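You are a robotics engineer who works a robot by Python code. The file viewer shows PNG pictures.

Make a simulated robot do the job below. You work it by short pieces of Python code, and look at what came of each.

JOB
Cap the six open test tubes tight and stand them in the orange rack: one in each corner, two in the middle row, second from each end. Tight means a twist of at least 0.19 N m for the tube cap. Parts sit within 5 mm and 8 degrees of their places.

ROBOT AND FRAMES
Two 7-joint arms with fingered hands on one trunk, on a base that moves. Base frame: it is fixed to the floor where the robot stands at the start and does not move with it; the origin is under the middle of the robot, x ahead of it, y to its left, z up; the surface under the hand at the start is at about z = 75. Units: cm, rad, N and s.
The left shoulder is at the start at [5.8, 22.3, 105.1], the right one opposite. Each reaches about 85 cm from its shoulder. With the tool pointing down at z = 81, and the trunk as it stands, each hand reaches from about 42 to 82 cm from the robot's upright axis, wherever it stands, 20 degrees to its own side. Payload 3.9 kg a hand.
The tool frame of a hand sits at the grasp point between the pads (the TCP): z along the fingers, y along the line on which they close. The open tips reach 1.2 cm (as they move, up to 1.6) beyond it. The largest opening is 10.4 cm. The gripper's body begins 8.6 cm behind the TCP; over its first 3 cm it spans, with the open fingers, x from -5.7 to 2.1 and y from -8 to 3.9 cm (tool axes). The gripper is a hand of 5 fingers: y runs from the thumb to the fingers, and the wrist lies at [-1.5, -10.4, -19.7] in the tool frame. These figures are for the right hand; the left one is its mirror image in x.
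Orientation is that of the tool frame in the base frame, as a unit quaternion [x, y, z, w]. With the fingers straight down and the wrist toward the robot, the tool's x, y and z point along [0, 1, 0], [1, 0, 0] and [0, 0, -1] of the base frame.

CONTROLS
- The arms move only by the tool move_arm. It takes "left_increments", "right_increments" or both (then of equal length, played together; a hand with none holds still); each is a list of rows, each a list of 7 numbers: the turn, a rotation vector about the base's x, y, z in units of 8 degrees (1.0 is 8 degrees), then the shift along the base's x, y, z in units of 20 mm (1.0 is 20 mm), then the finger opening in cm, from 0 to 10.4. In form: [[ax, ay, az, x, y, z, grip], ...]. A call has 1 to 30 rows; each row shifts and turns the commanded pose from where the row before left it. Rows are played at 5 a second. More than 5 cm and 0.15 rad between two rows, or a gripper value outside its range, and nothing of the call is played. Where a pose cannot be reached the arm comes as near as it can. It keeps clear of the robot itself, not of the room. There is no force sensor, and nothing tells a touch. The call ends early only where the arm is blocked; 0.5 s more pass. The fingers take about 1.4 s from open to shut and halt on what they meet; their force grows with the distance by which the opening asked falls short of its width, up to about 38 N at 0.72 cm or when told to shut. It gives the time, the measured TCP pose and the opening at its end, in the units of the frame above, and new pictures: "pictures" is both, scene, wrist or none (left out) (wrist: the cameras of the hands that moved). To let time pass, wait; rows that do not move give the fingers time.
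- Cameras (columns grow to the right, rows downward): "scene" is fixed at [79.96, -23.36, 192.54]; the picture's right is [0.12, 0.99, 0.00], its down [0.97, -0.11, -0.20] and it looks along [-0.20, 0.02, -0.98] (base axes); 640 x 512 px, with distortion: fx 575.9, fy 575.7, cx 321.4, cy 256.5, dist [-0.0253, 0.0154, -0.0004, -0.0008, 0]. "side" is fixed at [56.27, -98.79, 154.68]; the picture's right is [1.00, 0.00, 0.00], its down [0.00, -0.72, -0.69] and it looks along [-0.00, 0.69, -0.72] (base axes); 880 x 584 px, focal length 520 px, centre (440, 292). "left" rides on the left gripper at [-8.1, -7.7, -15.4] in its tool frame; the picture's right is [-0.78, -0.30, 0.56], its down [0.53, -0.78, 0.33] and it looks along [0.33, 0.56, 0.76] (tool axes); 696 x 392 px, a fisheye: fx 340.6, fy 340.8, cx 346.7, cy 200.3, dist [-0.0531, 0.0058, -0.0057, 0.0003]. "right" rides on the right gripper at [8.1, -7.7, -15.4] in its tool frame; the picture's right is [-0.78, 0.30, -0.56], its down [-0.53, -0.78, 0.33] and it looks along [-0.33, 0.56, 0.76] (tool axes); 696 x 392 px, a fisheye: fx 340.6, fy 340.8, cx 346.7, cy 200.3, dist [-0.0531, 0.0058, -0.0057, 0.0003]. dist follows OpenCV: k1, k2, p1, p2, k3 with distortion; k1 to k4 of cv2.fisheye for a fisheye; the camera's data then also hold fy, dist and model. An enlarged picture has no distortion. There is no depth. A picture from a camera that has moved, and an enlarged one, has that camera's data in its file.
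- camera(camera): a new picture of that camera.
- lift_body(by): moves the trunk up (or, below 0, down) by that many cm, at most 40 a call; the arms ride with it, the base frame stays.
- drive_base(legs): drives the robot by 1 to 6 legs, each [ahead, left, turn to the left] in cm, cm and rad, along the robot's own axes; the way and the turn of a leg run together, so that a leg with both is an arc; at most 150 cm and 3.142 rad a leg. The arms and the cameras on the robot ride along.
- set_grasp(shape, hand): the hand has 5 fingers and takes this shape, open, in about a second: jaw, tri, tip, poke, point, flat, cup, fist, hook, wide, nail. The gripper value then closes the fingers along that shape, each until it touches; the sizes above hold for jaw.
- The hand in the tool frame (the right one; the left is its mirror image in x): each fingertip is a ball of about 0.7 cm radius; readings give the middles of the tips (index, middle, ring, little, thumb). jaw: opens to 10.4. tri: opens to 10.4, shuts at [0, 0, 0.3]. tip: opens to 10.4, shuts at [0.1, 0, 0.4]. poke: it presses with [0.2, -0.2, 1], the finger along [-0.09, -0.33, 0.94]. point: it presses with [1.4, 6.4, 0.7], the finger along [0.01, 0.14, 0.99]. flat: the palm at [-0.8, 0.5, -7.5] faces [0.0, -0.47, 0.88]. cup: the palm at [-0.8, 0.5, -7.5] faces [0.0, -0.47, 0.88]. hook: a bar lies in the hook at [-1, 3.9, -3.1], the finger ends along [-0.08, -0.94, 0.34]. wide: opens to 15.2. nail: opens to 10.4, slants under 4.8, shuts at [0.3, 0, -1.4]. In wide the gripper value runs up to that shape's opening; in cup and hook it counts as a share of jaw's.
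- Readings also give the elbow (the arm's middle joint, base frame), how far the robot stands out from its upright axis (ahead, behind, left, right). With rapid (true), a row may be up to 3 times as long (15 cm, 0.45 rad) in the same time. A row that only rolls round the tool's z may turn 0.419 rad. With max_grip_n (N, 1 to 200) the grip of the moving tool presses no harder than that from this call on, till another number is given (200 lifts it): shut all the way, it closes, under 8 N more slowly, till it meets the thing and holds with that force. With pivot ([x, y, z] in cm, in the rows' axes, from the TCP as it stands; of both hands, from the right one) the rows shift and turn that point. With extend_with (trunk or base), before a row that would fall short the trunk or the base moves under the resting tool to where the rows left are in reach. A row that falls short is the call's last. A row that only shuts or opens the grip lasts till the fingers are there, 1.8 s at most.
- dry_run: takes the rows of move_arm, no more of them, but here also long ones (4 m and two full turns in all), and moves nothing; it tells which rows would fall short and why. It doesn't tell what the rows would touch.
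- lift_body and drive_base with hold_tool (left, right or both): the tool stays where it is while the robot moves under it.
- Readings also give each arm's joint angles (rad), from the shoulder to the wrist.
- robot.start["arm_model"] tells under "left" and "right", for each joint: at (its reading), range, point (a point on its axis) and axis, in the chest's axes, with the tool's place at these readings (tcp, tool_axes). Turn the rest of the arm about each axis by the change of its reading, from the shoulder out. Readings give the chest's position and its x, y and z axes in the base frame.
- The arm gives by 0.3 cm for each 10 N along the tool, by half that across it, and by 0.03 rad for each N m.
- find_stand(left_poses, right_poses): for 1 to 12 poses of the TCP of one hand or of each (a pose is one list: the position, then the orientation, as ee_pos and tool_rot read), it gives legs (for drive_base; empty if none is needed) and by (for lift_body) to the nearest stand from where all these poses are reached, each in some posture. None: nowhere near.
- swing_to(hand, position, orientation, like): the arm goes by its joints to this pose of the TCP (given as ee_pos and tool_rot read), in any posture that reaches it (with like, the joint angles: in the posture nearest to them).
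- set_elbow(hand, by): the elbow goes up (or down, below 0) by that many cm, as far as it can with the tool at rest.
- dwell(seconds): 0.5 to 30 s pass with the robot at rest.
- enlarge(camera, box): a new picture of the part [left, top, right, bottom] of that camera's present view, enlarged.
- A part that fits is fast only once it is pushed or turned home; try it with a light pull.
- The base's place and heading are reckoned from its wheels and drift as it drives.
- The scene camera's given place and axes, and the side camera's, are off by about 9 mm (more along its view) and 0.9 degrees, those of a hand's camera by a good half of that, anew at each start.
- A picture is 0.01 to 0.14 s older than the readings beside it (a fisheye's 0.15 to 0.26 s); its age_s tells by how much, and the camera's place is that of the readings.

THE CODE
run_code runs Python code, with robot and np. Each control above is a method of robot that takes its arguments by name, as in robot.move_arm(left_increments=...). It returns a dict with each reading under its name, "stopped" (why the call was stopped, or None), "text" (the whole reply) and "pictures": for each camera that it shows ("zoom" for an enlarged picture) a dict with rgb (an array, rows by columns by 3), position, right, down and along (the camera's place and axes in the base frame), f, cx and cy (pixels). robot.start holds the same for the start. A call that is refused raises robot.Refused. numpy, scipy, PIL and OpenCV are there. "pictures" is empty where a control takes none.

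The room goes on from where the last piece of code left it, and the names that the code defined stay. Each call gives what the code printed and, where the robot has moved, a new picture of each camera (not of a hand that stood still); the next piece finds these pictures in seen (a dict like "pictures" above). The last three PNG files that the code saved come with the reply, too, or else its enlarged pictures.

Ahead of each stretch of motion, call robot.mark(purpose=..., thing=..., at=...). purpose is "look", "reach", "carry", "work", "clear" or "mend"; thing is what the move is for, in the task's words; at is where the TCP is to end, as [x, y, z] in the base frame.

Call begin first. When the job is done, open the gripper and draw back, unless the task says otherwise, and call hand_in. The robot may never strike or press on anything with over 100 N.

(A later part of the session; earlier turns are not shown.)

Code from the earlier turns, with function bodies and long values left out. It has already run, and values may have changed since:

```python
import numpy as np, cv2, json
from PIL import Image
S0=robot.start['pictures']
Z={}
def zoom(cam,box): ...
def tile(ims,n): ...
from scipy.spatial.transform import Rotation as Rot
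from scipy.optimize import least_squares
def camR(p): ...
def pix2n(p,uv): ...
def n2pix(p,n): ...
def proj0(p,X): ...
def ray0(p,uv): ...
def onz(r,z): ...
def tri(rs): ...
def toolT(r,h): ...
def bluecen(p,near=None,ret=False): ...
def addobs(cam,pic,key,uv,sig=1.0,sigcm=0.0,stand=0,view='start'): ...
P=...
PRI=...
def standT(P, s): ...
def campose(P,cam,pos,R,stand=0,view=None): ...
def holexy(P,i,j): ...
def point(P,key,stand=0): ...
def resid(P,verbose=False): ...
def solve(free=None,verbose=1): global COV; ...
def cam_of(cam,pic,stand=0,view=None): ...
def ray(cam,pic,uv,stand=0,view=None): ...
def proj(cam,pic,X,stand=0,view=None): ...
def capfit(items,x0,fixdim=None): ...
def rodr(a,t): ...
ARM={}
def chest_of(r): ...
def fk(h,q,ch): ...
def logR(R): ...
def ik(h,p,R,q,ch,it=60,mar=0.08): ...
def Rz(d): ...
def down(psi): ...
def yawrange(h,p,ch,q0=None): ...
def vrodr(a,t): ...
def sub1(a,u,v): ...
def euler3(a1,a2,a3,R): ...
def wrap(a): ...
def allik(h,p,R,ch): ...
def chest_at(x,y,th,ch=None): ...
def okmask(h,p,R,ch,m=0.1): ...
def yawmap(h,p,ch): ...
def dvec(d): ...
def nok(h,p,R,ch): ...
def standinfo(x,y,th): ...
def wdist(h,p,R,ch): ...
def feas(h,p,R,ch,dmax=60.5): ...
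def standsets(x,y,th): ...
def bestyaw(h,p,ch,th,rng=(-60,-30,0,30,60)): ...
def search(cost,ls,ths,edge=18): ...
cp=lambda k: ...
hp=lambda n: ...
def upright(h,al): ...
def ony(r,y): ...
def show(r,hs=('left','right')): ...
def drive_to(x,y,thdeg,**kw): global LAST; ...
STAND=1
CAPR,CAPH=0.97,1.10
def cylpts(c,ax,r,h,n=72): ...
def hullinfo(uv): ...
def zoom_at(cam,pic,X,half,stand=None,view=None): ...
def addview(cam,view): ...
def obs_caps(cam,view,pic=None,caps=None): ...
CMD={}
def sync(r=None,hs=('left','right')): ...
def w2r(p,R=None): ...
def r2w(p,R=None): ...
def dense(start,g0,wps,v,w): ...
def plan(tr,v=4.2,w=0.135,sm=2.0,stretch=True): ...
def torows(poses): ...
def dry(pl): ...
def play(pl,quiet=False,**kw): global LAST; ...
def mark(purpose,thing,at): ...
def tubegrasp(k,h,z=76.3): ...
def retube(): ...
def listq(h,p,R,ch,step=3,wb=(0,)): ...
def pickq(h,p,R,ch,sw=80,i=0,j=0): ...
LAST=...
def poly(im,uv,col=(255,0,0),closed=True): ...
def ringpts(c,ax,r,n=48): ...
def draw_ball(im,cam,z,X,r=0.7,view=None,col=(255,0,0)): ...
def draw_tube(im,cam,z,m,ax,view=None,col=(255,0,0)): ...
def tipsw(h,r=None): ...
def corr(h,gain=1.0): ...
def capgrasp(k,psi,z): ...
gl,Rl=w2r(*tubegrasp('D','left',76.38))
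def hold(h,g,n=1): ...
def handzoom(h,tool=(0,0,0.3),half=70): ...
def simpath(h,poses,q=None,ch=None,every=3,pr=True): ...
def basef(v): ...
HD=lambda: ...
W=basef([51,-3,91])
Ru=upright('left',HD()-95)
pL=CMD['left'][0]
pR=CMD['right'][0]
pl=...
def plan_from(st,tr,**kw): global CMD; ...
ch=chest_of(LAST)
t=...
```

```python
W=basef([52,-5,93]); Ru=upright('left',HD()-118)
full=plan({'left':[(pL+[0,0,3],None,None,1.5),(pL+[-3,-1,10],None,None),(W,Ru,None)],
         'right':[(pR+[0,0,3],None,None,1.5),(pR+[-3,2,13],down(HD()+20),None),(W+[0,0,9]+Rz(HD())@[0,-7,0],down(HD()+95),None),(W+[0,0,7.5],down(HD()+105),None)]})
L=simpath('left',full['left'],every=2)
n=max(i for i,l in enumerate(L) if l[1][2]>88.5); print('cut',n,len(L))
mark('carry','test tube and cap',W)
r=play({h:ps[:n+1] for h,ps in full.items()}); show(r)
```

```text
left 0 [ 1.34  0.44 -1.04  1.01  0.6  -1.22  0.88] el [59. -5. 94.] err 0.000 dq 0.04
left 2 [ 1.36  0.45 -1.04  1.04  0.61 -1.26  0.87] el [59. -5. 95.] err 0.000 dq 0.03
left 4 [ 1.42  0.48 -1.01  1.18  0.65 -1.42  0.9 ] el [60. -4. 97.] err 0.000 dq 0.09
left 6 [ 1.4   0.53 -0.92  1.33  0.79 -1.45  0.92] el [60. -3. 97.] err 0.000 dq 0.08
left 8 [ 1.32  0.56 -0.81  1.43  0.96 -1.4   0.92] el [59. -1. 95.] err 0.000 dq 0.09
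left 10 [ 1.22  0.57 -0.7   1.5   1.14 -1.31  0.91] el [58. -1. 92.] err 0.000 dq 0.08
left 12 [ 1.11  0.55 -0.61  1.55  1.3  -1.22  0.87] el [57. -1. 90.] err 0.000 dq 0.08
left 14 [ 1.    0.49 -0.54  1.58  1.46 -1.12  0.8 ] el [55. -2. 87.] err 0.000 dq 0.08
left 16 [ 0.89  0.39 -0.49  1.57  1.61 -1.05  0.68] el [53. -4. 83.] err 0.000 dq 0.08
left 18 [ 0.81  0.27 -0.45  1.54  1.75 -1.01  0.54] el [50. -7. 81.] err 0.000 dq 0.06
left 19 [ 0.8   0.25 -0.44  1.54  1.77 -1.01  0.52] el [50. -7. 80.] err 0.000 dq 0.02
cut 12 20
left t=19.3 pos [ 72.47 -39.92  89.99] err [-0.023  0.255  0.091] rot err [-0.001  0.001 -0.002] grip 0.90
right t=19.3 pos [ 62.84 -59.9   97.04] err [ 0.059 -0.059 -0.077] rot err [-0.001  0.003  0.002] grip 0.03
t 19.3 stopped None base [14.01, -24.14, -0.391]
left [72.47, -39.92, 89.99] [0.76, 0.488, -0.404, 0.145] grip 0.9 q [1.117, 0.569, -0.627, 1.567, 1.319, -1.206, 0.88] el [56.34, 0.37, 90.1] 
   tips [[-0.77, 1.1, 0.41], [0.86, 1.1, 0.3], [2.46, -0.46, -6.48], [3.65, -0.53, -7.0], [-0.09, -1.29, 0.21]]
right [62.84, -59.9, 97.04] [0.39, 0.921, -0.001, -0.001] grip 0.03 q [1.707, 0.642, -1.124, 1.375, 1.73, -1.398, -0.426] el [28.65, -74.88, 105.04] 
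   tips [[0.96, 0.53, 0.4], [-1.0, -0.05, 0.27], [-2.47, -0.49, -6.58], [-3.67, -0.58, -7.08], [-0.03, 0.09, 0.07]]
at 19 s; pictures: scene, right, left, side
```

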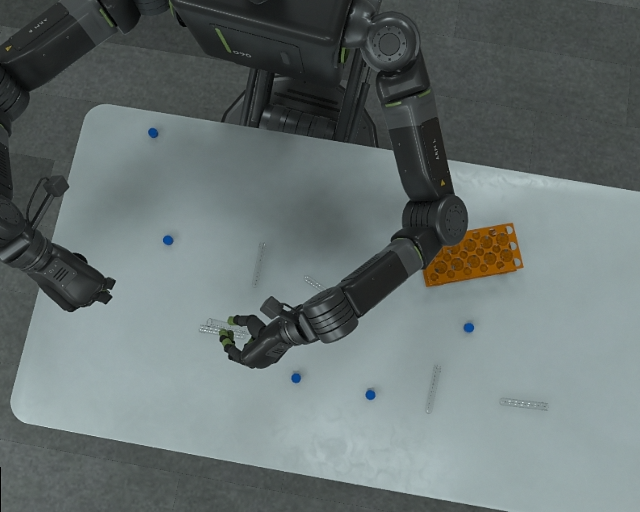

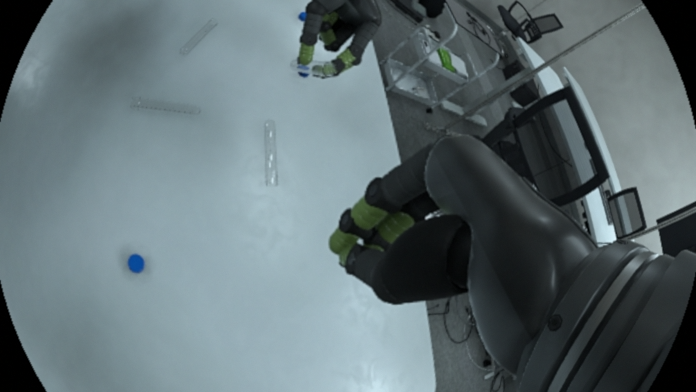

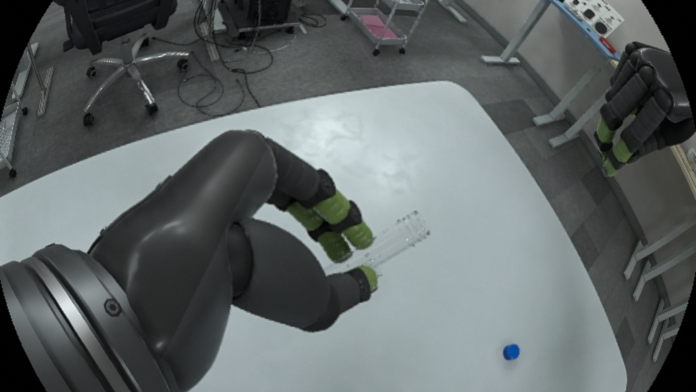

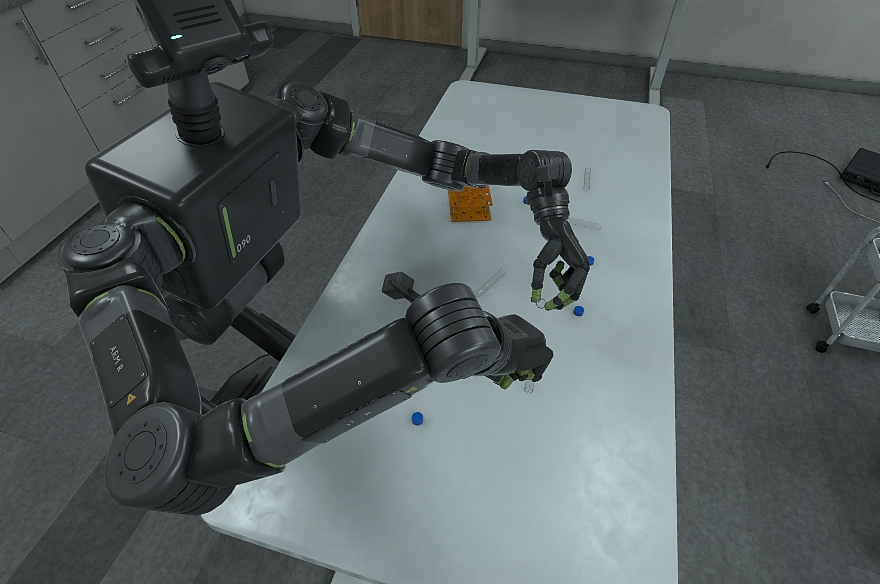

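```python
def blueblobs(p,thr=0.45,mn=2):
    im=p['rgb'].astype(float); m=((im[...,2]-im[...,0])>thr*np.maximum(im[...,2],1))&(im[...,2]>30)&(im[...,2]-im[...,1]>12)
    n,lab,st,ce=cv2.connectedComponentsWithStats(m.astype(np.uint8)); return [(ce[i].round(0),int(st[i,4])) for i in range(1,n) if st[i,4]>=mn]
for c in('scene','side','left','right'):
    print(c)
    for uv,a in blueblobs(seen[c]): print('  ',uv,a,onz(ray(c,seen[c],uv,STAND),75.7).round(1),onz(ray(c,seen[c],uv,STAND),0.5).round(0))
a=zoom('left',[560,30,696,200]); b=zoom('right',[300,130,500,330]); c=zoom('scene',[0,200,200,440])
```

```text
scene
   [153. 132.] 78 [ 27.1 -55.3  75.7] [ -7. -75.   0.]
   [168. 240.] 78 [ 51.6 -53.4  75.7] [ 33. -72.   0.]
   [468. 327.] 80 [76.5  6.9 75.7] [74. 26.  0.]
   [296. 378.] 78 [ 82.9 -29.3  75.7] [ 85. -33.   0.]
   [370. 395.] 77 [ 87.9 -14.8  75.7] [93. -9.  0.]
side
   [525. 200.] 22 [76.2  6.8 75.7] [ 96. 107.   0.]
   [590. 260.] 48 [ 88.1 -14.7  75.7] [119.  65.   0.]
   [578. 310.] 88 [ 82.9 -29.2  75.7] [109.  37.   0.]
   [417. 418.] 123 [ 51.6 -53.4  75.7] [ 48. -11.   0.]
left
   [511. 352.] 205 [ 51.5 -53.4  75.7] [   3. -106.    0.]
right
   [303.  16.] 64 [ 87.6 -15.   75.7] [161.  75.   0.]
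   [302.  67.] 2 [ 82.6 -28.7  75.7] [146.  34.   0.]
   [304.  74.] 25 [ 82.5 -30.2  75.7] [146.  29.   0.]
   [136. 263.] 254 [ 51.7 -53.5  75.7] [ 53. -41.   0.]
at 19 s; pictures: 101_zoom.png, 102_zoom.png, 103_zoom.png
```

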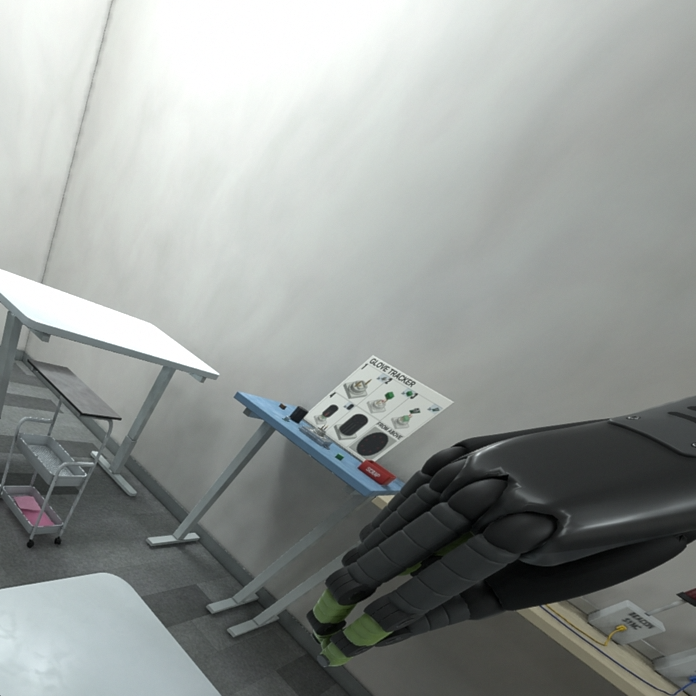

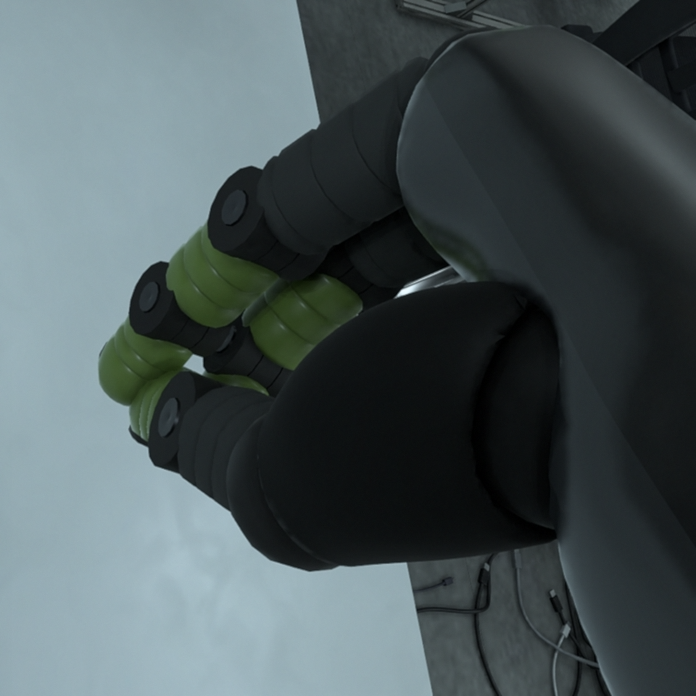

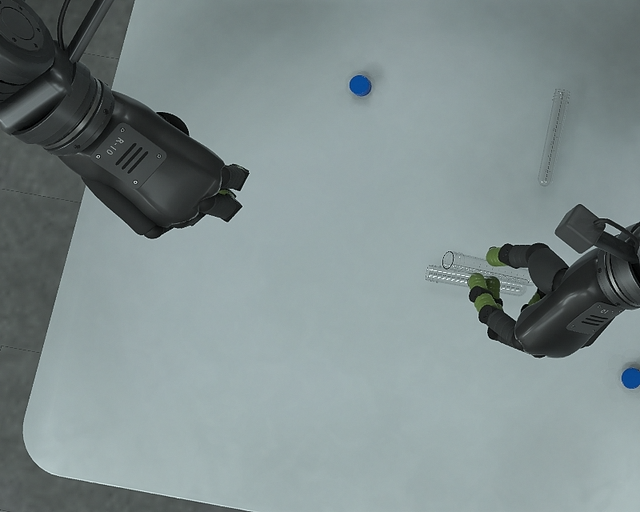

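```python
def scan(cam,nx,ny,thr=0.4):
    pic=robot.camera(camera=cam)['pictures'][cam]; H,W=pic['rgb'].shape[:2]; found=[]
    for i in range(nx):
        for j in range(ny):
            z=zoom(cam,[max(0,i*W/nx-4),max(0,j*H/ny-4),min(W,(i+1)*W/nx+4),min(H,(j+1)*H/ny+4)])
            for uv,a in blueblobs(z,thr,6):
                r=ray(cam,z,uv,STAND); X=onz(r,75.7)
                if any(np.linalg.norm(X[:2]-P['cap%d'%k])<2.5 for k in(1,2,4,5,6)): continue
                u,v=int(uv[0]),int(uv[1]); im=cv2.copyMakeBorder(z['rgb'],50,50,50,50,cv2.BORDER_CONSTANT)[v:v+100,u:u+100]
                found.append((cam,a,r,im)); print(len(FOUND)+len(found)-1,cam,(i,j),uv,a,'table',X.round(0),'floor',onz(r,0.5).round(0),z['rgb'][v,u])
    return found
FOUND=[]
for cam,nx,ny in(('scene',3,3),('side',3,3),('left',4,2),('right',4,2)): FOUND+=scan(cam,nx,ny)
ims=[f[3] for f in FOUND][:60]; ims+= [np.zeros((100,100,3),np.uint8)]*((-len(ims))%10 if ims else 10)
Image.fromarray(tile(ims,10)).save('a.png')
Image.fromarray(cv2.resize(Z['g1right']['rgb'][200:520,200:520],None,fx=3,fy=3,interpolation=cv2.INTER_CUBIC)).save('b.png')
```

```text
0 left (3, 0) [308. 445.] 241 table [  88. -285.   76.] floor [ 127. -892.    0.] [ 60  87 105]
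1 left (3, 0) [691. 681.] 49 table [-105. -324.   76.] floor [ -530. -1027.     0.] [41 53 77]
2 left (3, 1) [693.   1.] 10 table [-106. -324.   76.] floor [ -533. -1027.     0.] [47 62 89]
3 left (3, 1) [685.   5.] 7 table [ -95. -304.   76.] floor [-494. -959.    0.] [44 56 81]
at 19 s; pictures: a.png, b.png
```

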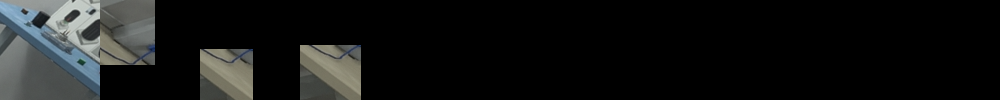

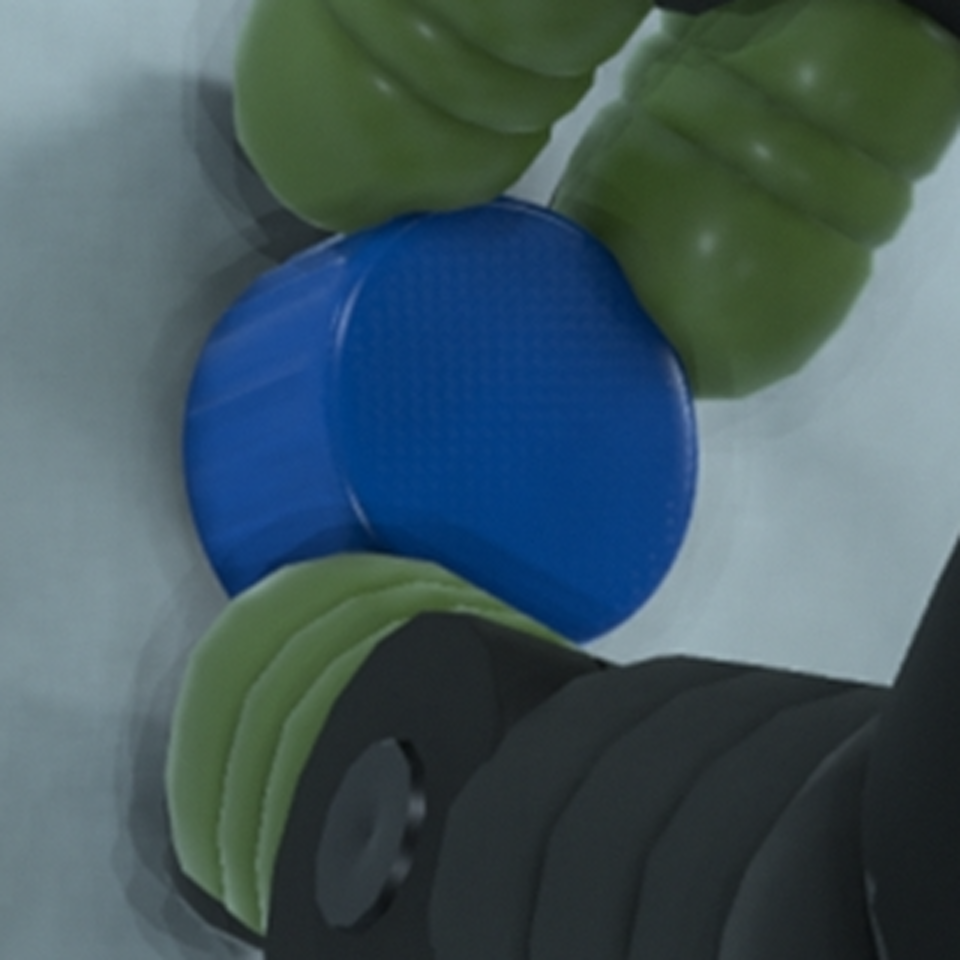

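```python
for z in(1.2,5,10,15,20,30):
    for nm,R in(('down',down(-22)),('tilt',rodr(Rz(-22)@[0,1.,0],np.radians(28))@down(-22))):
        try: t=robot.find_stand(right_poses=[[40,-110,z]+[float(v) for v in Rot.from_matrix(R).as_quat()]])['text']
        except robot.Refused as e: t=str(e)
        print(z,nm,t.replace('\n',' '))
```

```text
1.2 down legs: None by: None
1.2 tilt legs: None by: None
5 down legs: None by: None
5 tilt legs: None by: None
10 down legs: None by: None
10 tilt legs: None by: None
15 down legs: [[22.5, -60.0, 0.0], [0.0, 0.0, 0.262]] by: -10.0
15 tilt legs: [[30.0, -60.0, 0.0], [0.0, 0.0, 0.524]] by: -10.0
20 down legs: [[22.5, -60.0, 0.0], [0.0, 0.0, 0.262]] by: -10.0
20 tilt legs: [[30.0, -60.0, 0.0], [0.0, 0.0, 0.524]] by: -10.0
30 down legs: [[15.0, -60.0, 0.0]] by: -10.0
30 tilt legs: [[22.5, -60.0, 0.0]] by: -10.0
at 19 s; pictures: scene, side
```

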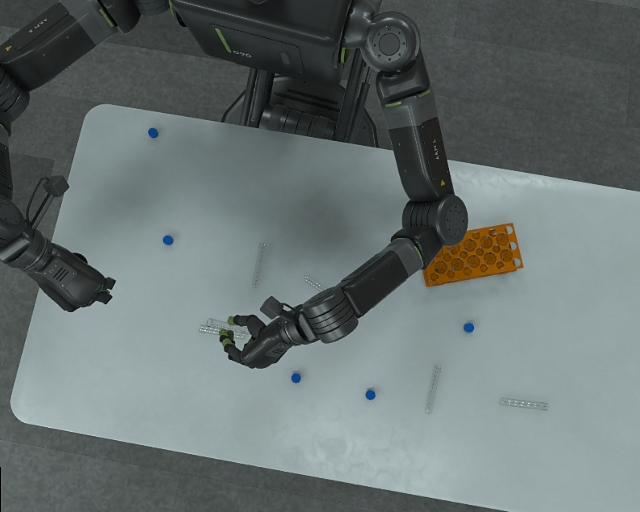

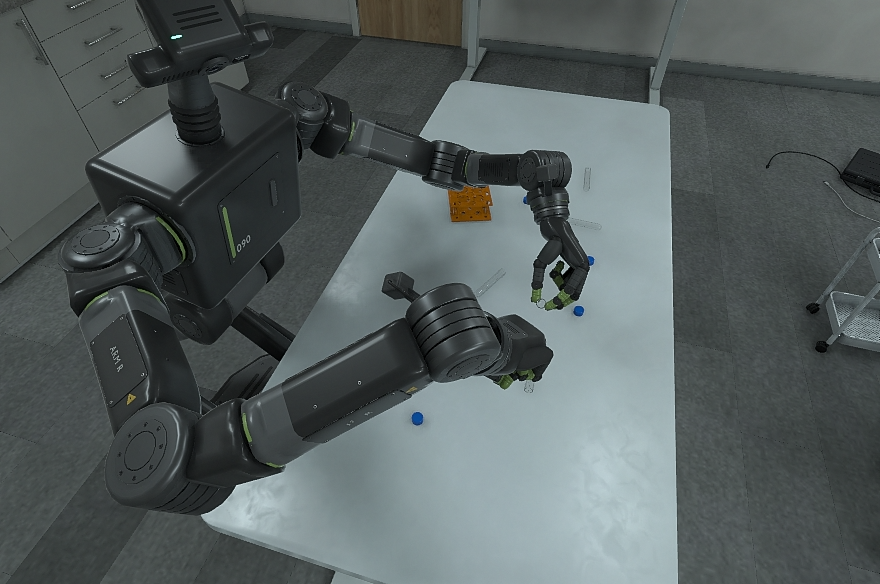

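```python
pl_,Rl_=r2w(*toolT(LAST,'left')); tw=tipsw('left')
ims=[]
for cam,half in(('side',24),('scene',30)):
    z=zoom_at(cam,S0[cam],pl_+Rl_@[-1.5,0,-1],half); Z['k'+cam]=z; im=z['rgb'].copy()
    for i in(0,1,4): draw_ball(im,cam,z,tw[i])
    ims.append(cv2.copyMakeBorder(im,0,584-im.shape[0],0,0,cv2.BORDER_CONSTANT))
Image.fromarray(np.hstack(ims)).save('a.png')
z=handzoom('left',(-1.5,0,0.3),70); Z['kleft']=z; im=z['rgb'].copy()
for i in(0,1,4): draw_ball(im,'left',z,tw[i])
z=zoom_at('right',robot.camera(camera='right')['pictures']['right'],pl_,36); Z['kright']=z
Image.fromarray(np.hstack([im,z['rgb']])).save('b.png')
```

```text
at 19 s; pictures: a.png, b.png
```

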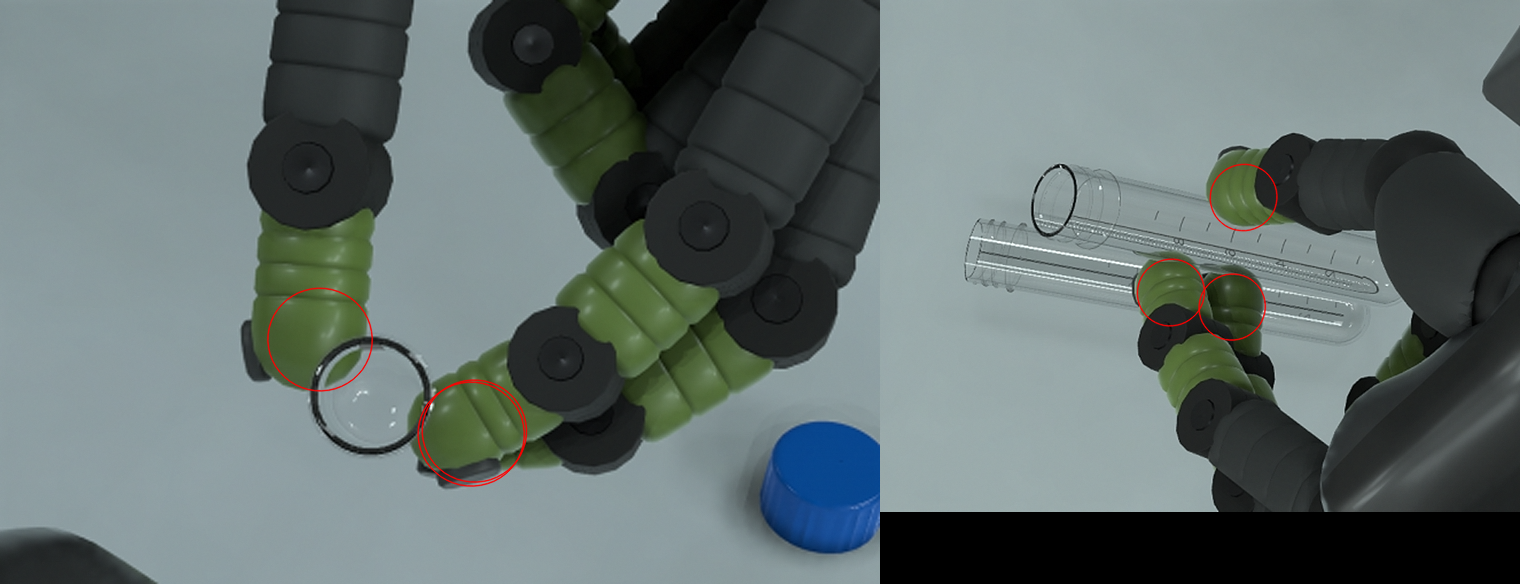

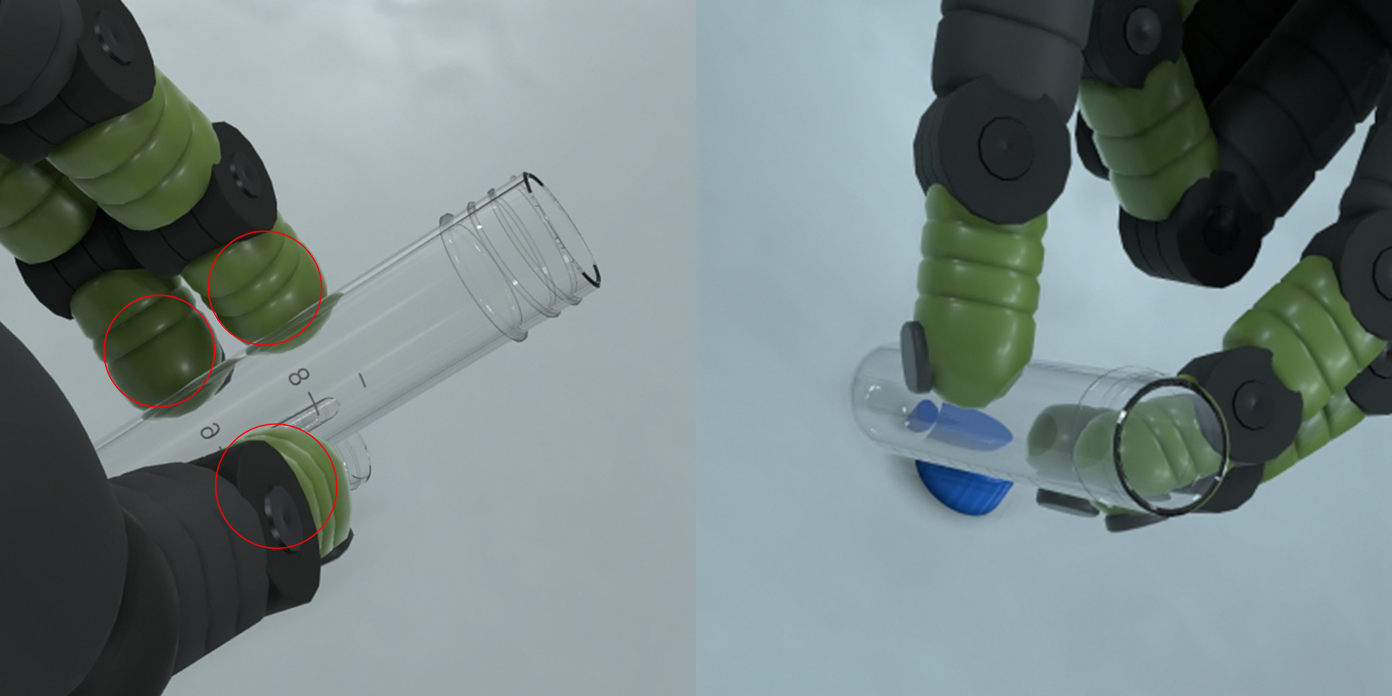

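```python
def camtool(h):
    """calibrated camera pose in the tool frame"""
    pic=S0[h]; p,R=toolT(robot.start,h); pc,Rc=campose(P,h,np.array(pic['position']),camR(pic),0,None)
    return R.T@(pc-p),R.T@Rc
# nominal mount from several pictures, to average the rounding
def rayt(h,z,uv):
    pc,Rc=camtool(h); d=Rc@np.r_[pix2n(z,np.array(uv,float)+0.5)[0],1]; return pc,d/np.linalg.norm(d)
def onx(r,x): o,d=r; return o+d*(x-o[0])/d[0]
for nm,z,pts in(('on table',Z['g1left'],[(565,148),(633,277)]),('now',Z['kleft'],[(447,216),(522,340)])):
    rs=[rayt('left',z,p) for p in pts]; d=rs[0][1]+rs[1][1]; d/=np.linalg.norm(d); ang=np.arccos(rs[0][1]@rs[1][1])
    print(nm,'dir',d,'collar centre for dia 1.76',rs[0][0]+d*0.88/np.sin(ang/2))
X,e=tri([ray('side',Z['kside'],(371,396)),ray('scene',Z['kscene'],(1054-880,200)),ray('left',Z['kleft'],(562,230),STAND),ray('right',Z['kright'],(1171-696,446),STAND)])
print('mouth in tool',(X-pl_)@Rl_,e)
X2,e=tri([ray('side',Z['kside'],(367,400)),ray('right',Z['kright'],(895-696,393),STAND)])
print('bottom in tool',(X2-pl_)@Rl_,e,np.linalg.norm(X-X2))
solve(verbose=1)
```

```text
on table dir [0.251 0.412 0.876] collar centre for dia 1.76 [-2.883  0.3    1.714]
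now dir [0.246 0.418 0.875] collar centre for dia 1.76 [-2.926  0.503  1.871]
mouth in tool [-4.302 -0.163  0.78 ] [0.09236219824071866, 0.02240046896211929, 0.010887459435042187, 0.10262061118296284]
bottom in tool [ 4.515 -0.442  0.552] [0.05104651142058023, 0.05104651142058604] 8.824100091248148
cost 30.122089622827204 n 335
cam_scene [-0.016 -0.004 -0.008 -0.261  0.035 -2.137] +- [0.001 0.002 0.002 0.187 0.165 0.131]
cam_side [-0.012 -0.004 -0.    -0.466 -0.287  1.335] +- [0.001 0.001 0.001 0.173 0.104 0.142]
cam_left [-0.001 -0.004  0.009 -0.14   0.197  0.059] +- [0.002 0.002 0.001 0.071 0.069 0.074]
cam_right [-0.    -0.007  0.003 -0.182  0.307 -0.93 ] +- [0.002 0.002 0.002 0.075 0.071 0.09 ]
rack [61.915  8.749  1.641] +- [0.056 0.061 0.002]
rdim [ 3.42   3.421 79.902 75.663] +- [0.007 0.01  0.082 0.09 ]
zcap [75.704] +- [0.085]
cap1 [ 27.149 -55.374] +- [0.097 0.101]
cap2 [ 51.583 -53.5  ] +- [0.088 0.085]
cap3 [ 74.769 -69.532] +- [0.116 0.102]
cap4 [ 82.898 -29.413] +- [0.077 0.071]
cap5 [ 87.814 -14.871] +- [0.074 0.07 ]
cap6 [76.637  6.918] +- [0.065 0.065]
stand1 [0.107 0.099 0.003] +- [0.089 0.091 0.001]
at 19 s; pictures: none, as the robot has not moved
```

```python
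CAPS_LEFT=[1,2,4,5,6]
gr,Rr=w2r(*capgrasp(2,-12,78.6))
pl=plan({'right':[(gr+[1,-1,5],Rr,3.4),(gr,Rr,3.2)]})
simpath('right',pl['right']); d=dry(pl)
if 'short' not in d['text']:
    mark('reach','cap',gr-[0,0,2.5]); r=play(pl); show(r,['right'])
    zr=obs_caps('right','s1e'); zl=obs_caps('left','s1e')
```

```text
right 0 [ 1.7   0.65 -1.12  1.37  1.73 -1.39 -0.43] el [ 29. -75. 105.] err 0.000 dq 0.01
right 3 [ 1.64  0.78 -1.18  1.68  1.55 -1.25 -0.02] el [ 25. -77. 104.] err 0.000 dq 0.21
right 6 [ 1.57  0.87 -1.27  2.03  1.17 -1.24  0.64] el [ 22. -78. 102.] err 0.000 dq 0.22
right 9 [ 1.45  0.85 -1.37  2.23  0.82 -1.41  1.18] el [ 23. -77.  99.] err 0.000 dq 0.13
right 11 [ 1.38  0.84 -1.42  2.25  0.7  -1.39  1.24] el [ 22. -77.  97.] err 0.000 dq 0.03
rows 11 | every row is in reach
right fingertips at the last pose, as now bent (base frame): [[51.9, -52.8, 78.2], [51.0, -54.6, 78.4], [50.2, -55.9, 85.2], [49.8, -57.1, 85.7], [51.3, -53.6, 78.5]]
right t=22.2 pos [ 51.22 -53.62  78.66] err [ 0.038 -0.081  0.06 ] rot err [-0.002 -0.001  0.003] grip 3.21
t 22.2 stopped None base [14.01, -24.14, -0.391]
right [51.22, -53.62, 78.66] [0.777, 0.629, 0.0, 0.001] grip 3.21 q [1.405, 0.841, -1.447, 2.253, 0.707, -1.388, 1.255] el [22.2, -76.94, 97.79] 
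   tips [[0.9, 2.36, 0.36], [-0.96, 2.36, 0.41], [-2.53, -0.81, -5.43], [-3.61, -0.79, -6.14], [-0.04, -2.36, 0.38]]
right cap 2 shift px [-13.417   4.309] area ratio 0.972 used
left cap 2 shift px [-2.565  5.893] area ratio 0.972 used
at 22 s; pictures: scene, right, side, 166_zoom.png, 167_zoom.png, 168_zoom.png
```

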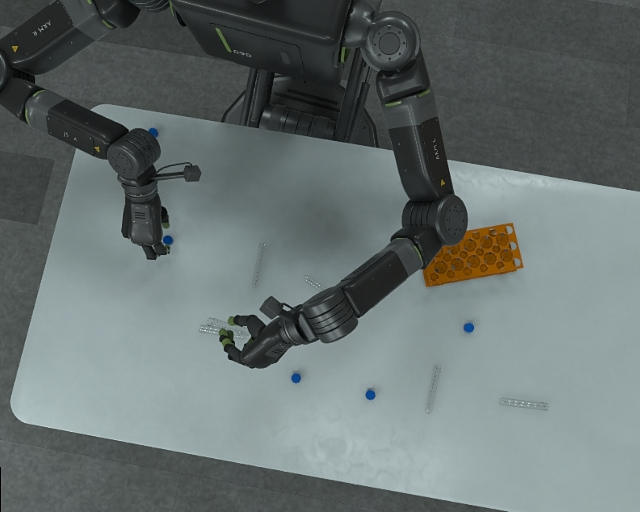

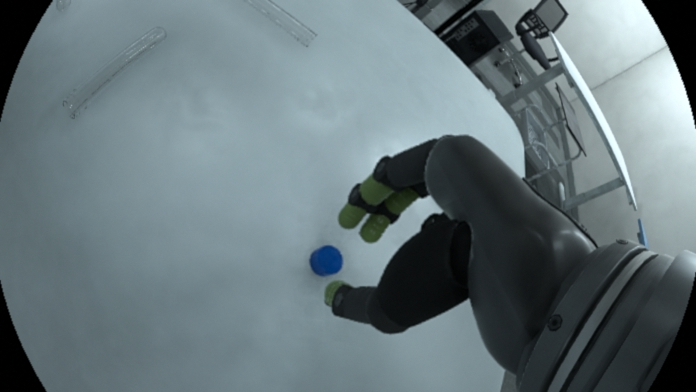

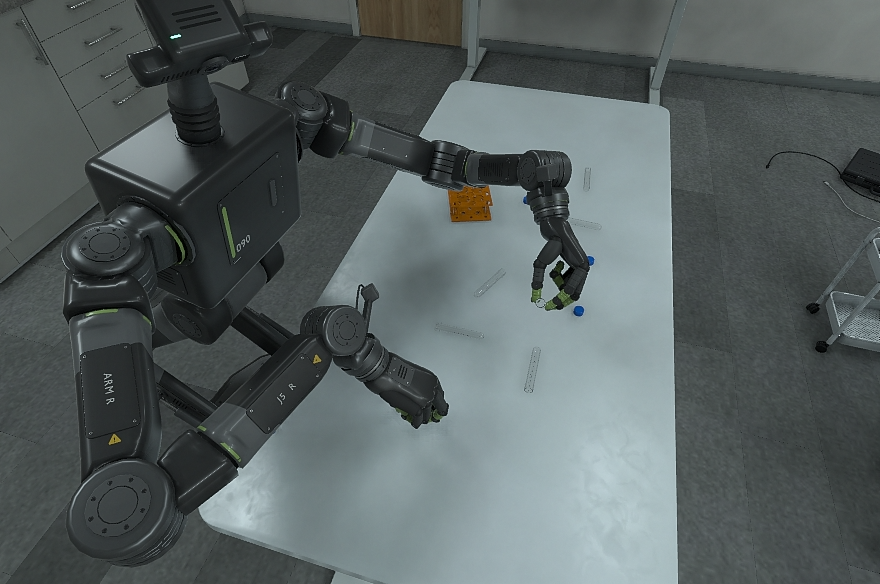

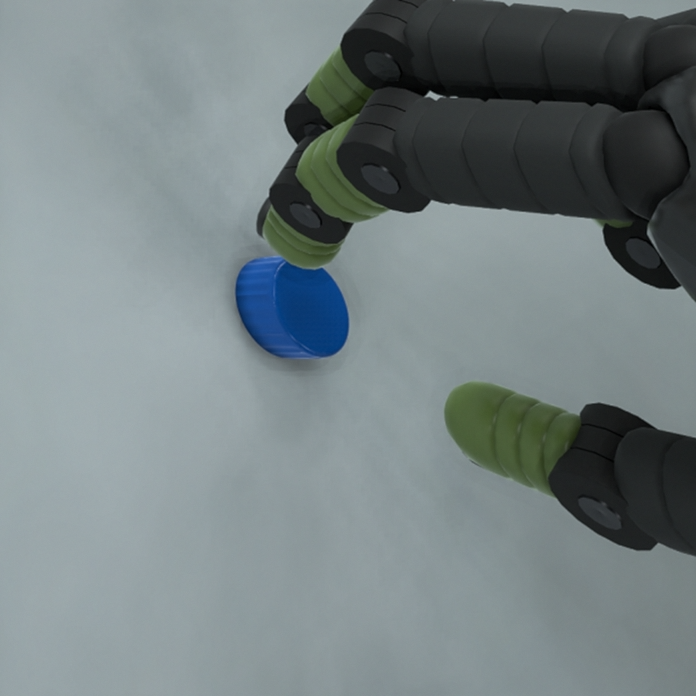

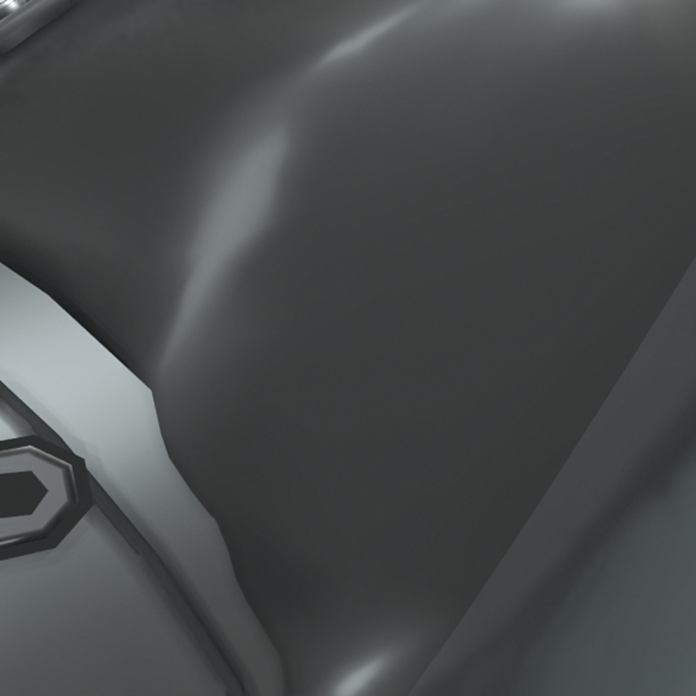

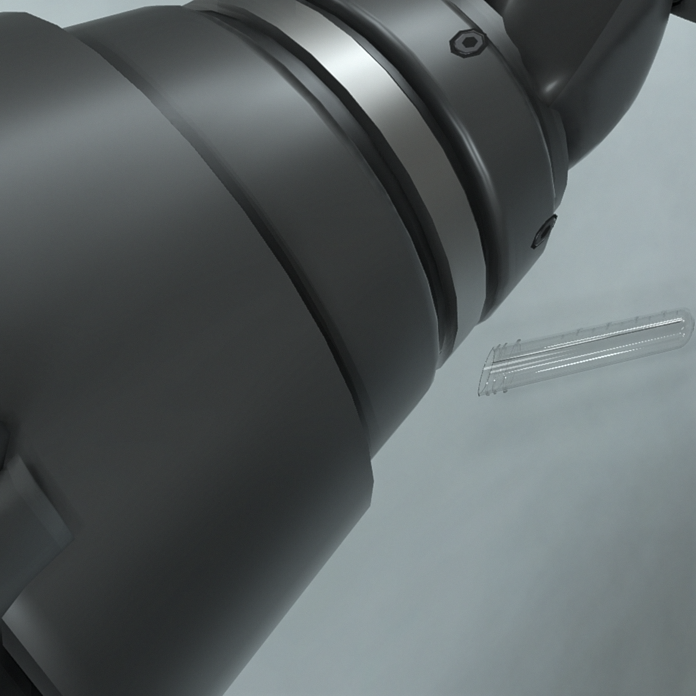

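```python
for k in PRI:
    if k.startswith('v_'): PRI[k]=(0,[.0012,.0012,.0018,.08,.08,.05])
def addview(cam,view):
    k='v_%s_%s'%(cam,view)
    if k not in P: P[k]=np.zeros(6); PRI[k]=(0,[.0012,.0012,.0018,.08,.08,.05])
solve(verbose=0); retube(); print(P['zcap'],P['stand1'],P['cap2'])
def projt(h,z,X):
    pc,Rc=camtool(h); Xc=(np.atleast_2d(X)-pc)@Rc; return n2pix(z,Xc[:,:2]/Xc[:,2:])-0.5
def cap_tool_fit(h,z,x0,free=(0,1),ax=(0,0,1)):
    """fit the cap centre (tool frame) to a free-standing silhouette"""
    c=bluecen(z,projt(h,z,x0)[0],True)[1]; a=np.linspace(0,2*np.pi,36,endpoint=False); dirs=np.c_[np.cos(a),np.sin(a)]; S=(c@dirs.T).max(0)+0.4
    def f(x):
        X=np.array(x0,float); X[list(free)]=x; return (projt(h,z,cylpts(X,ax,CAPR-0.06,CAPH-0.12))@dirs.T).max(0)+0.06*z['f']/((X-camtool(h)[0])@camtool(h)[1][:,2])-S
    r=least_squares(f,np.array(x0,float)[list(free)],loss='soft_l1'); X=np.array(x0,float); X[list(free)]=r.x; return X,np.sqrt(np.mean(r.fun**2))
h0=78.66-P['zcap'][0]
c0,e=cap_tool_fit('right',zr[2],[0,0.15,h0]); print('cap in tool',c0,e, 'free depth',cap_tool_fit('right',zr[2],[0,0.15,h0],(0,1,2)))
p,R=CMD['right']; off=np.array([c0[0],c0[1]-0.15,0])
tgt=p+R@off; tgt[2]=76.05
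pl=plan({'right':[(tgt,R,2.9)]},v=1.0); r=play(pl); show(r,['right'])
z=handzoom('right',half=50)
c1,e=cap_tool_fit('right',z,[0,0.15,h0-2.55],(1,2)); print('x=0:',c1,e,'sank',c0[2]-c1[2],'commanded',p[2]-tgt[2])
z2=zoom_at('left',robot.camera(camera='left')['pictures']['left'],point(P,('cap',2)),36)
Image.fromarray(np.hstack([z['rgb'],z2['rgb']])).save('a.png')
```

```text
cost 27.453277146260632 n 351
[75.633] [0.089 0.047 0.004] [ 51.568 -53.537]
cap in tool [0.096 0.177 3.027] 1.2981765392849465 free depth (array([0.146, 0.124, 2.914]), np.float64(1.1886865935505055))
right t=23.5 pos [ 51.12 -53.42  76.18] err [-0.109  0.03   0.13 ] rot err [-0.002 -0.001  0.003] grip 3.00
t 23.5 stopped None base [14.01, -24.14, -0.389]
right [51.12, -53.42, 76.18] [0.777, 0.629, 0.0, 0.001] grip 3.0 q [1.351, 0.831, -1.473, 2.227, 0.635, -1.354, 1.264] el [22.43, -76.73, 96.69] 
   tips [[0.92, 2.19, 0.38], [-0.91, 2.19, 0.33], [-2.53, -0.81, -5.43], [-3.63, -0.84, -6.16], [-0.03, -2.18, 0.34]]
x=0: [0.    0.002 0.437] 0.5325343843728969 sank 2.589381813909943 commanded 2.5499999999999687
at 24 s; pictures: scene, right, side, a.png
```

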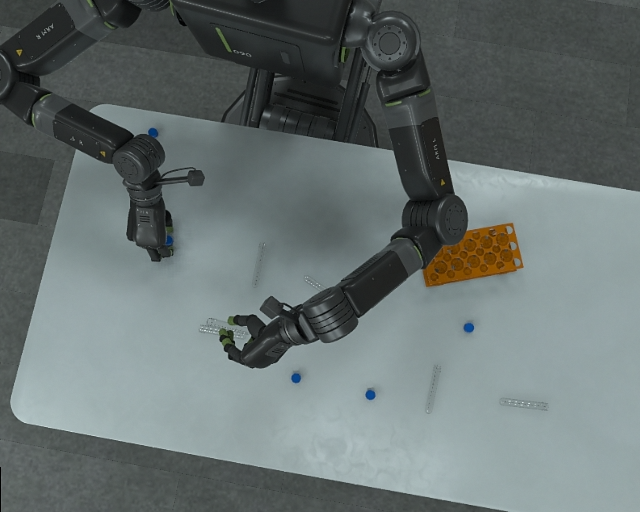

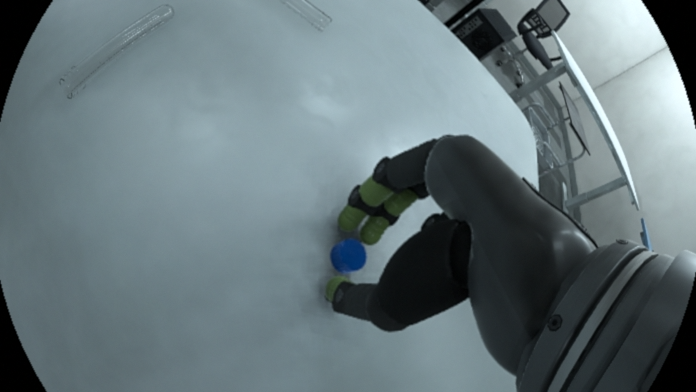

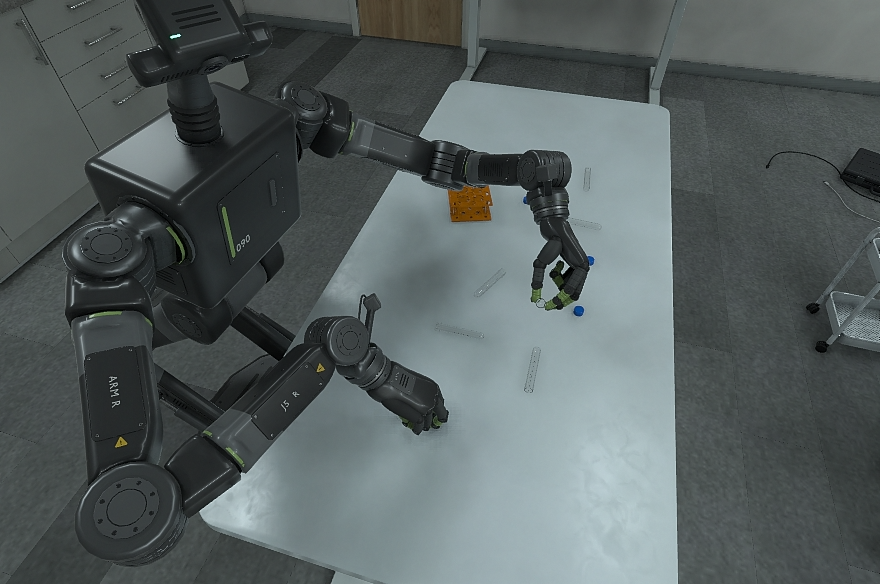

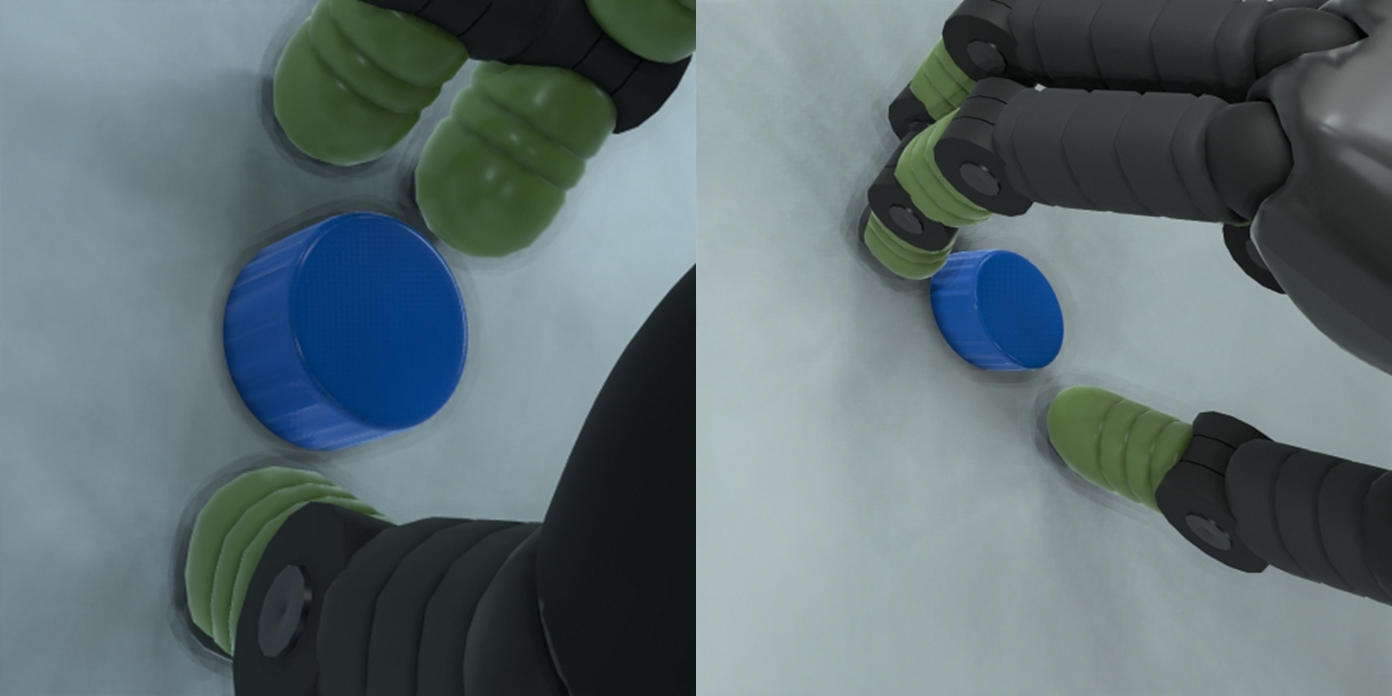

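```python
zA=z; p,R=CMD['right']; r=play({'right':[(p,R,2.9),(p-[0,0,0.15],R,2.9)]}); show(r,['right'])
zB=zoom('right',[0,0,1,1]) if False else handzoom('right',half=50)
for zz in(zA,zB): print(cap_tool_fit('right',zz,[0,0.15,0.5],(1,2)),zz['cx'],zz['cy'],zz['f'])
z2b=zoom_at('left',robot.camera(camera='left')['pictures']['left'],point(P,('cap',2)),36)
print(z2['cx'],z2['cy'],z2b['cx'],z2b['cy'])
def shift(a,b,box):
    x0,y0,x1,y1=box; A=cv2.cvtColor(a['rgb'],cv2.COLOR_RGB2GRAY).astype(np.float32); B=cv2.cvtColor(b['rgb'],cv2.COLOR_RGB2GRAY).astype(np.float32)
    M=np.array([[b['f']/a['f'],0,b['cx']-a['cx']*b['f']/a['f']],[0,b['f']/a['f'],b['cy']-a['cy']*b['f']/a['f']]])
    B=cv2.warpAffine(B,M,A.shape[::-1],flags=cv2.INTER_LINEAR|cv2.WARP_INVERSE_MAP)
    m=25; X0,Y0=max(0,x0-m),max(0,y0-m); res=cv2.matchTemplate(B[Y0:y1+m,X0:x1+m],A[y0:y1,x0:x1],cv2.TM_CCOEFF_NORMED); _,mv,_,(u,v)=cv2.minMaxLoc(res)
    def sp(a_,b_,c_): return 0.5*(a_-c_)/(a_-2*b_+c_)
    du=sp(*res[v,u-1:u+2]) if 0<u<res.shape[1]-1 else 0; dv=sp(*res[v-1:v+2,u]) if 0<v<res.shape[0]-1 else 0
    return np.array([u+du+X0-x0,v+dv+Y0-y0]).round(1),round(mv,3)
for nm,box in(('index tip',(160,200,235,285)),('thumb tip',(345,380,440,470)),('knuckle',(500,100,620,230)),('cap',(270,300,375,380))): print('left cam',nm,shift(z2,z2b,box))
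for nm,box in(('index tip',(270,40,400,175)),('middle tip',(430,130,590,230)),('thumb',(180,470,330,640)),('cap',(215,250,400,440))): print('right cam',nm,shift(zA,zB,box))
Image.fromarray(z2b['rgb'][150:550,130:530]).save('a.png')
```

```text
right t=24.0 pos [ 51.17 -53.42  76.16] err [-0.059  0.03   0.26 ] rot err [-0.    -0.003  0.003] grip 3.06
t 24.0 stopped None base [14.01, -24.14, -0.391]
right [51.17, -53.42, 76.16] [0.777, 0.629, 0.001, 0.001] grip 3.06 q [1.349, 0.831, -1.471, 2.225, 0.634, -1.351, 1.264] el [22.43, -76.73, 96.69] 
   tips [[0.89, 2.11, 0.46], [-0.95, 2.03, 0.44], [-2.53, -0.81, -5.43], [-3.63, -0.84, -6.16], [-0.03, -2.18, 0.34]]
(array([0.   , 0.002, 0.437]), np.float64(0.5325343843735482)) 331.8 -44.4 2251.2
(array([ 0.   , -0.005,  0.415]), np.float64(0.5310318988768271)) 331.8 -44.4 2251.2
-754.0 -664.0 -754.0 -664.0
left cam index tip (array([ 0.4, -0.2], dtype=float32), 0.992)
left cam thumb tip (array([1.7, 0.5], dtype=float32), 0.992)
left cam knuckle (array([-0.7, -1.5], dtype=float32), 0.988)
left cam cap (array([ 1.2, -0.2], dtype=float32), 0.996)
right cam index tip (array([-0.8,  1.5], dtype=float32), 0.982)
right cam middle tip (array([0. , 0.2], dtype=float32), 0.999)
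right cam thumb (array([0.6, 2.3], dtype=float32), 0.989)
right cam cap (array([1. , 0.1], dtype=float32), 0.996)
at 24 s; pictures: scene, side, a.png
```

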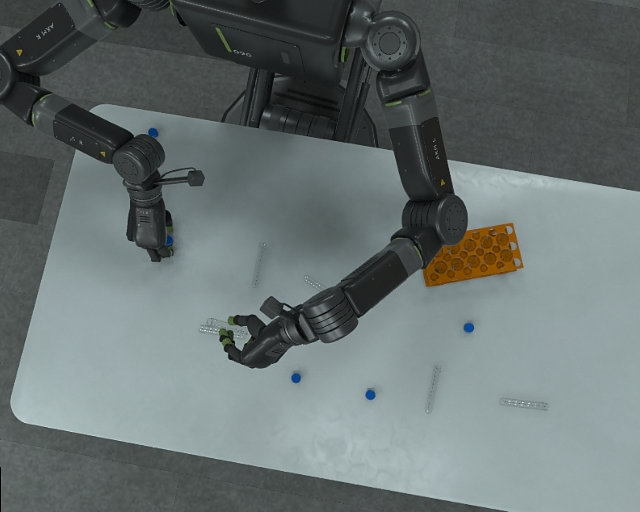

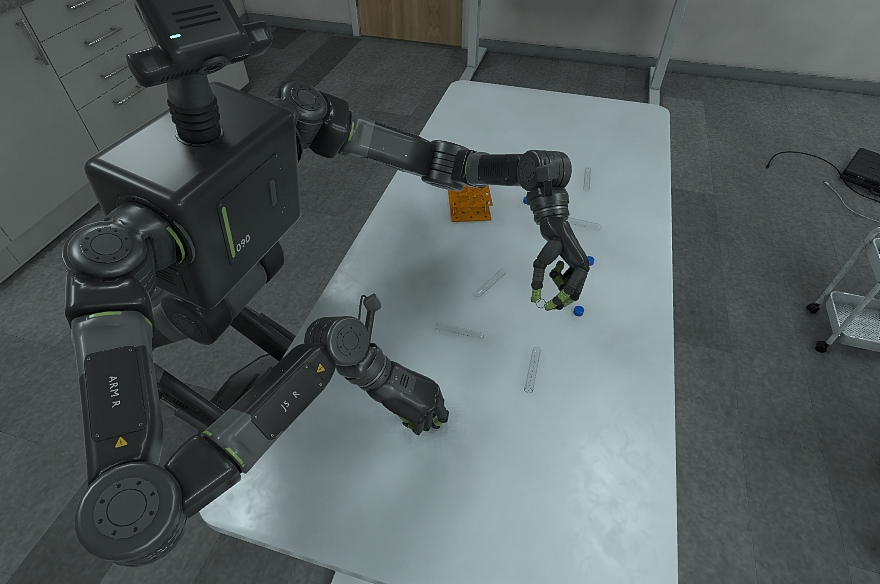

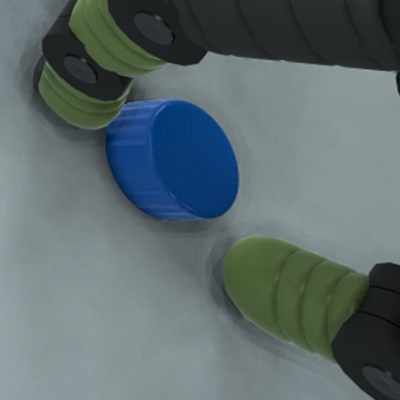

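```python
def Rx(d): return rodr(np.array([1.,0,0]),np.radians(d))
p,R=CMD['right']; R2=R@Rx(-1.5); q=p+[0,0,0.12]+R@[0,-0.08,0]
r=play({'right':[(p,R,2.9),(q,R2,2.6),(q,R2,0),(q,R2,0)]},max_grip_n=5); show(r,['right'])
zC=handzoom('right',half=50); z2c=zoom_at('left',robot.camera(camera='left')['pictures']['left'],point(P,('cap',2)),36)
Image.fromarray(np.hstack([zC['rgb'][100:600,100:600],z2c['rgb'][70:570,50:550]])).save('a.png')
```

```text
right t=25.4 pos [ 51.09 -53.5   76.03] err [-0.06  -0.067  0.01 ] rot err [-0.001  0.002  0.005] grip 2.45
t 25.4 stopped None base [14.01, -24.14, -0.391]
right [51.09, -53.5, 76.03] [0.777, 0.63, 0.007, 0.01] grip 2.45 q [1.339, 0.84, -1.477, 2.243, 0.599, -1.353, 1.274] el [21.77, -77.0, 96.09] 
   tips [[0.74, 1.68, 0.33], [-0.92, 1.65, 0.3], [-2.47, -0.72, -6.32], [-3.59, -0.71, -6.84], [0.03, -1.5, 0.04]]
at 25 s; pictures: scene, right, side, a.png
```

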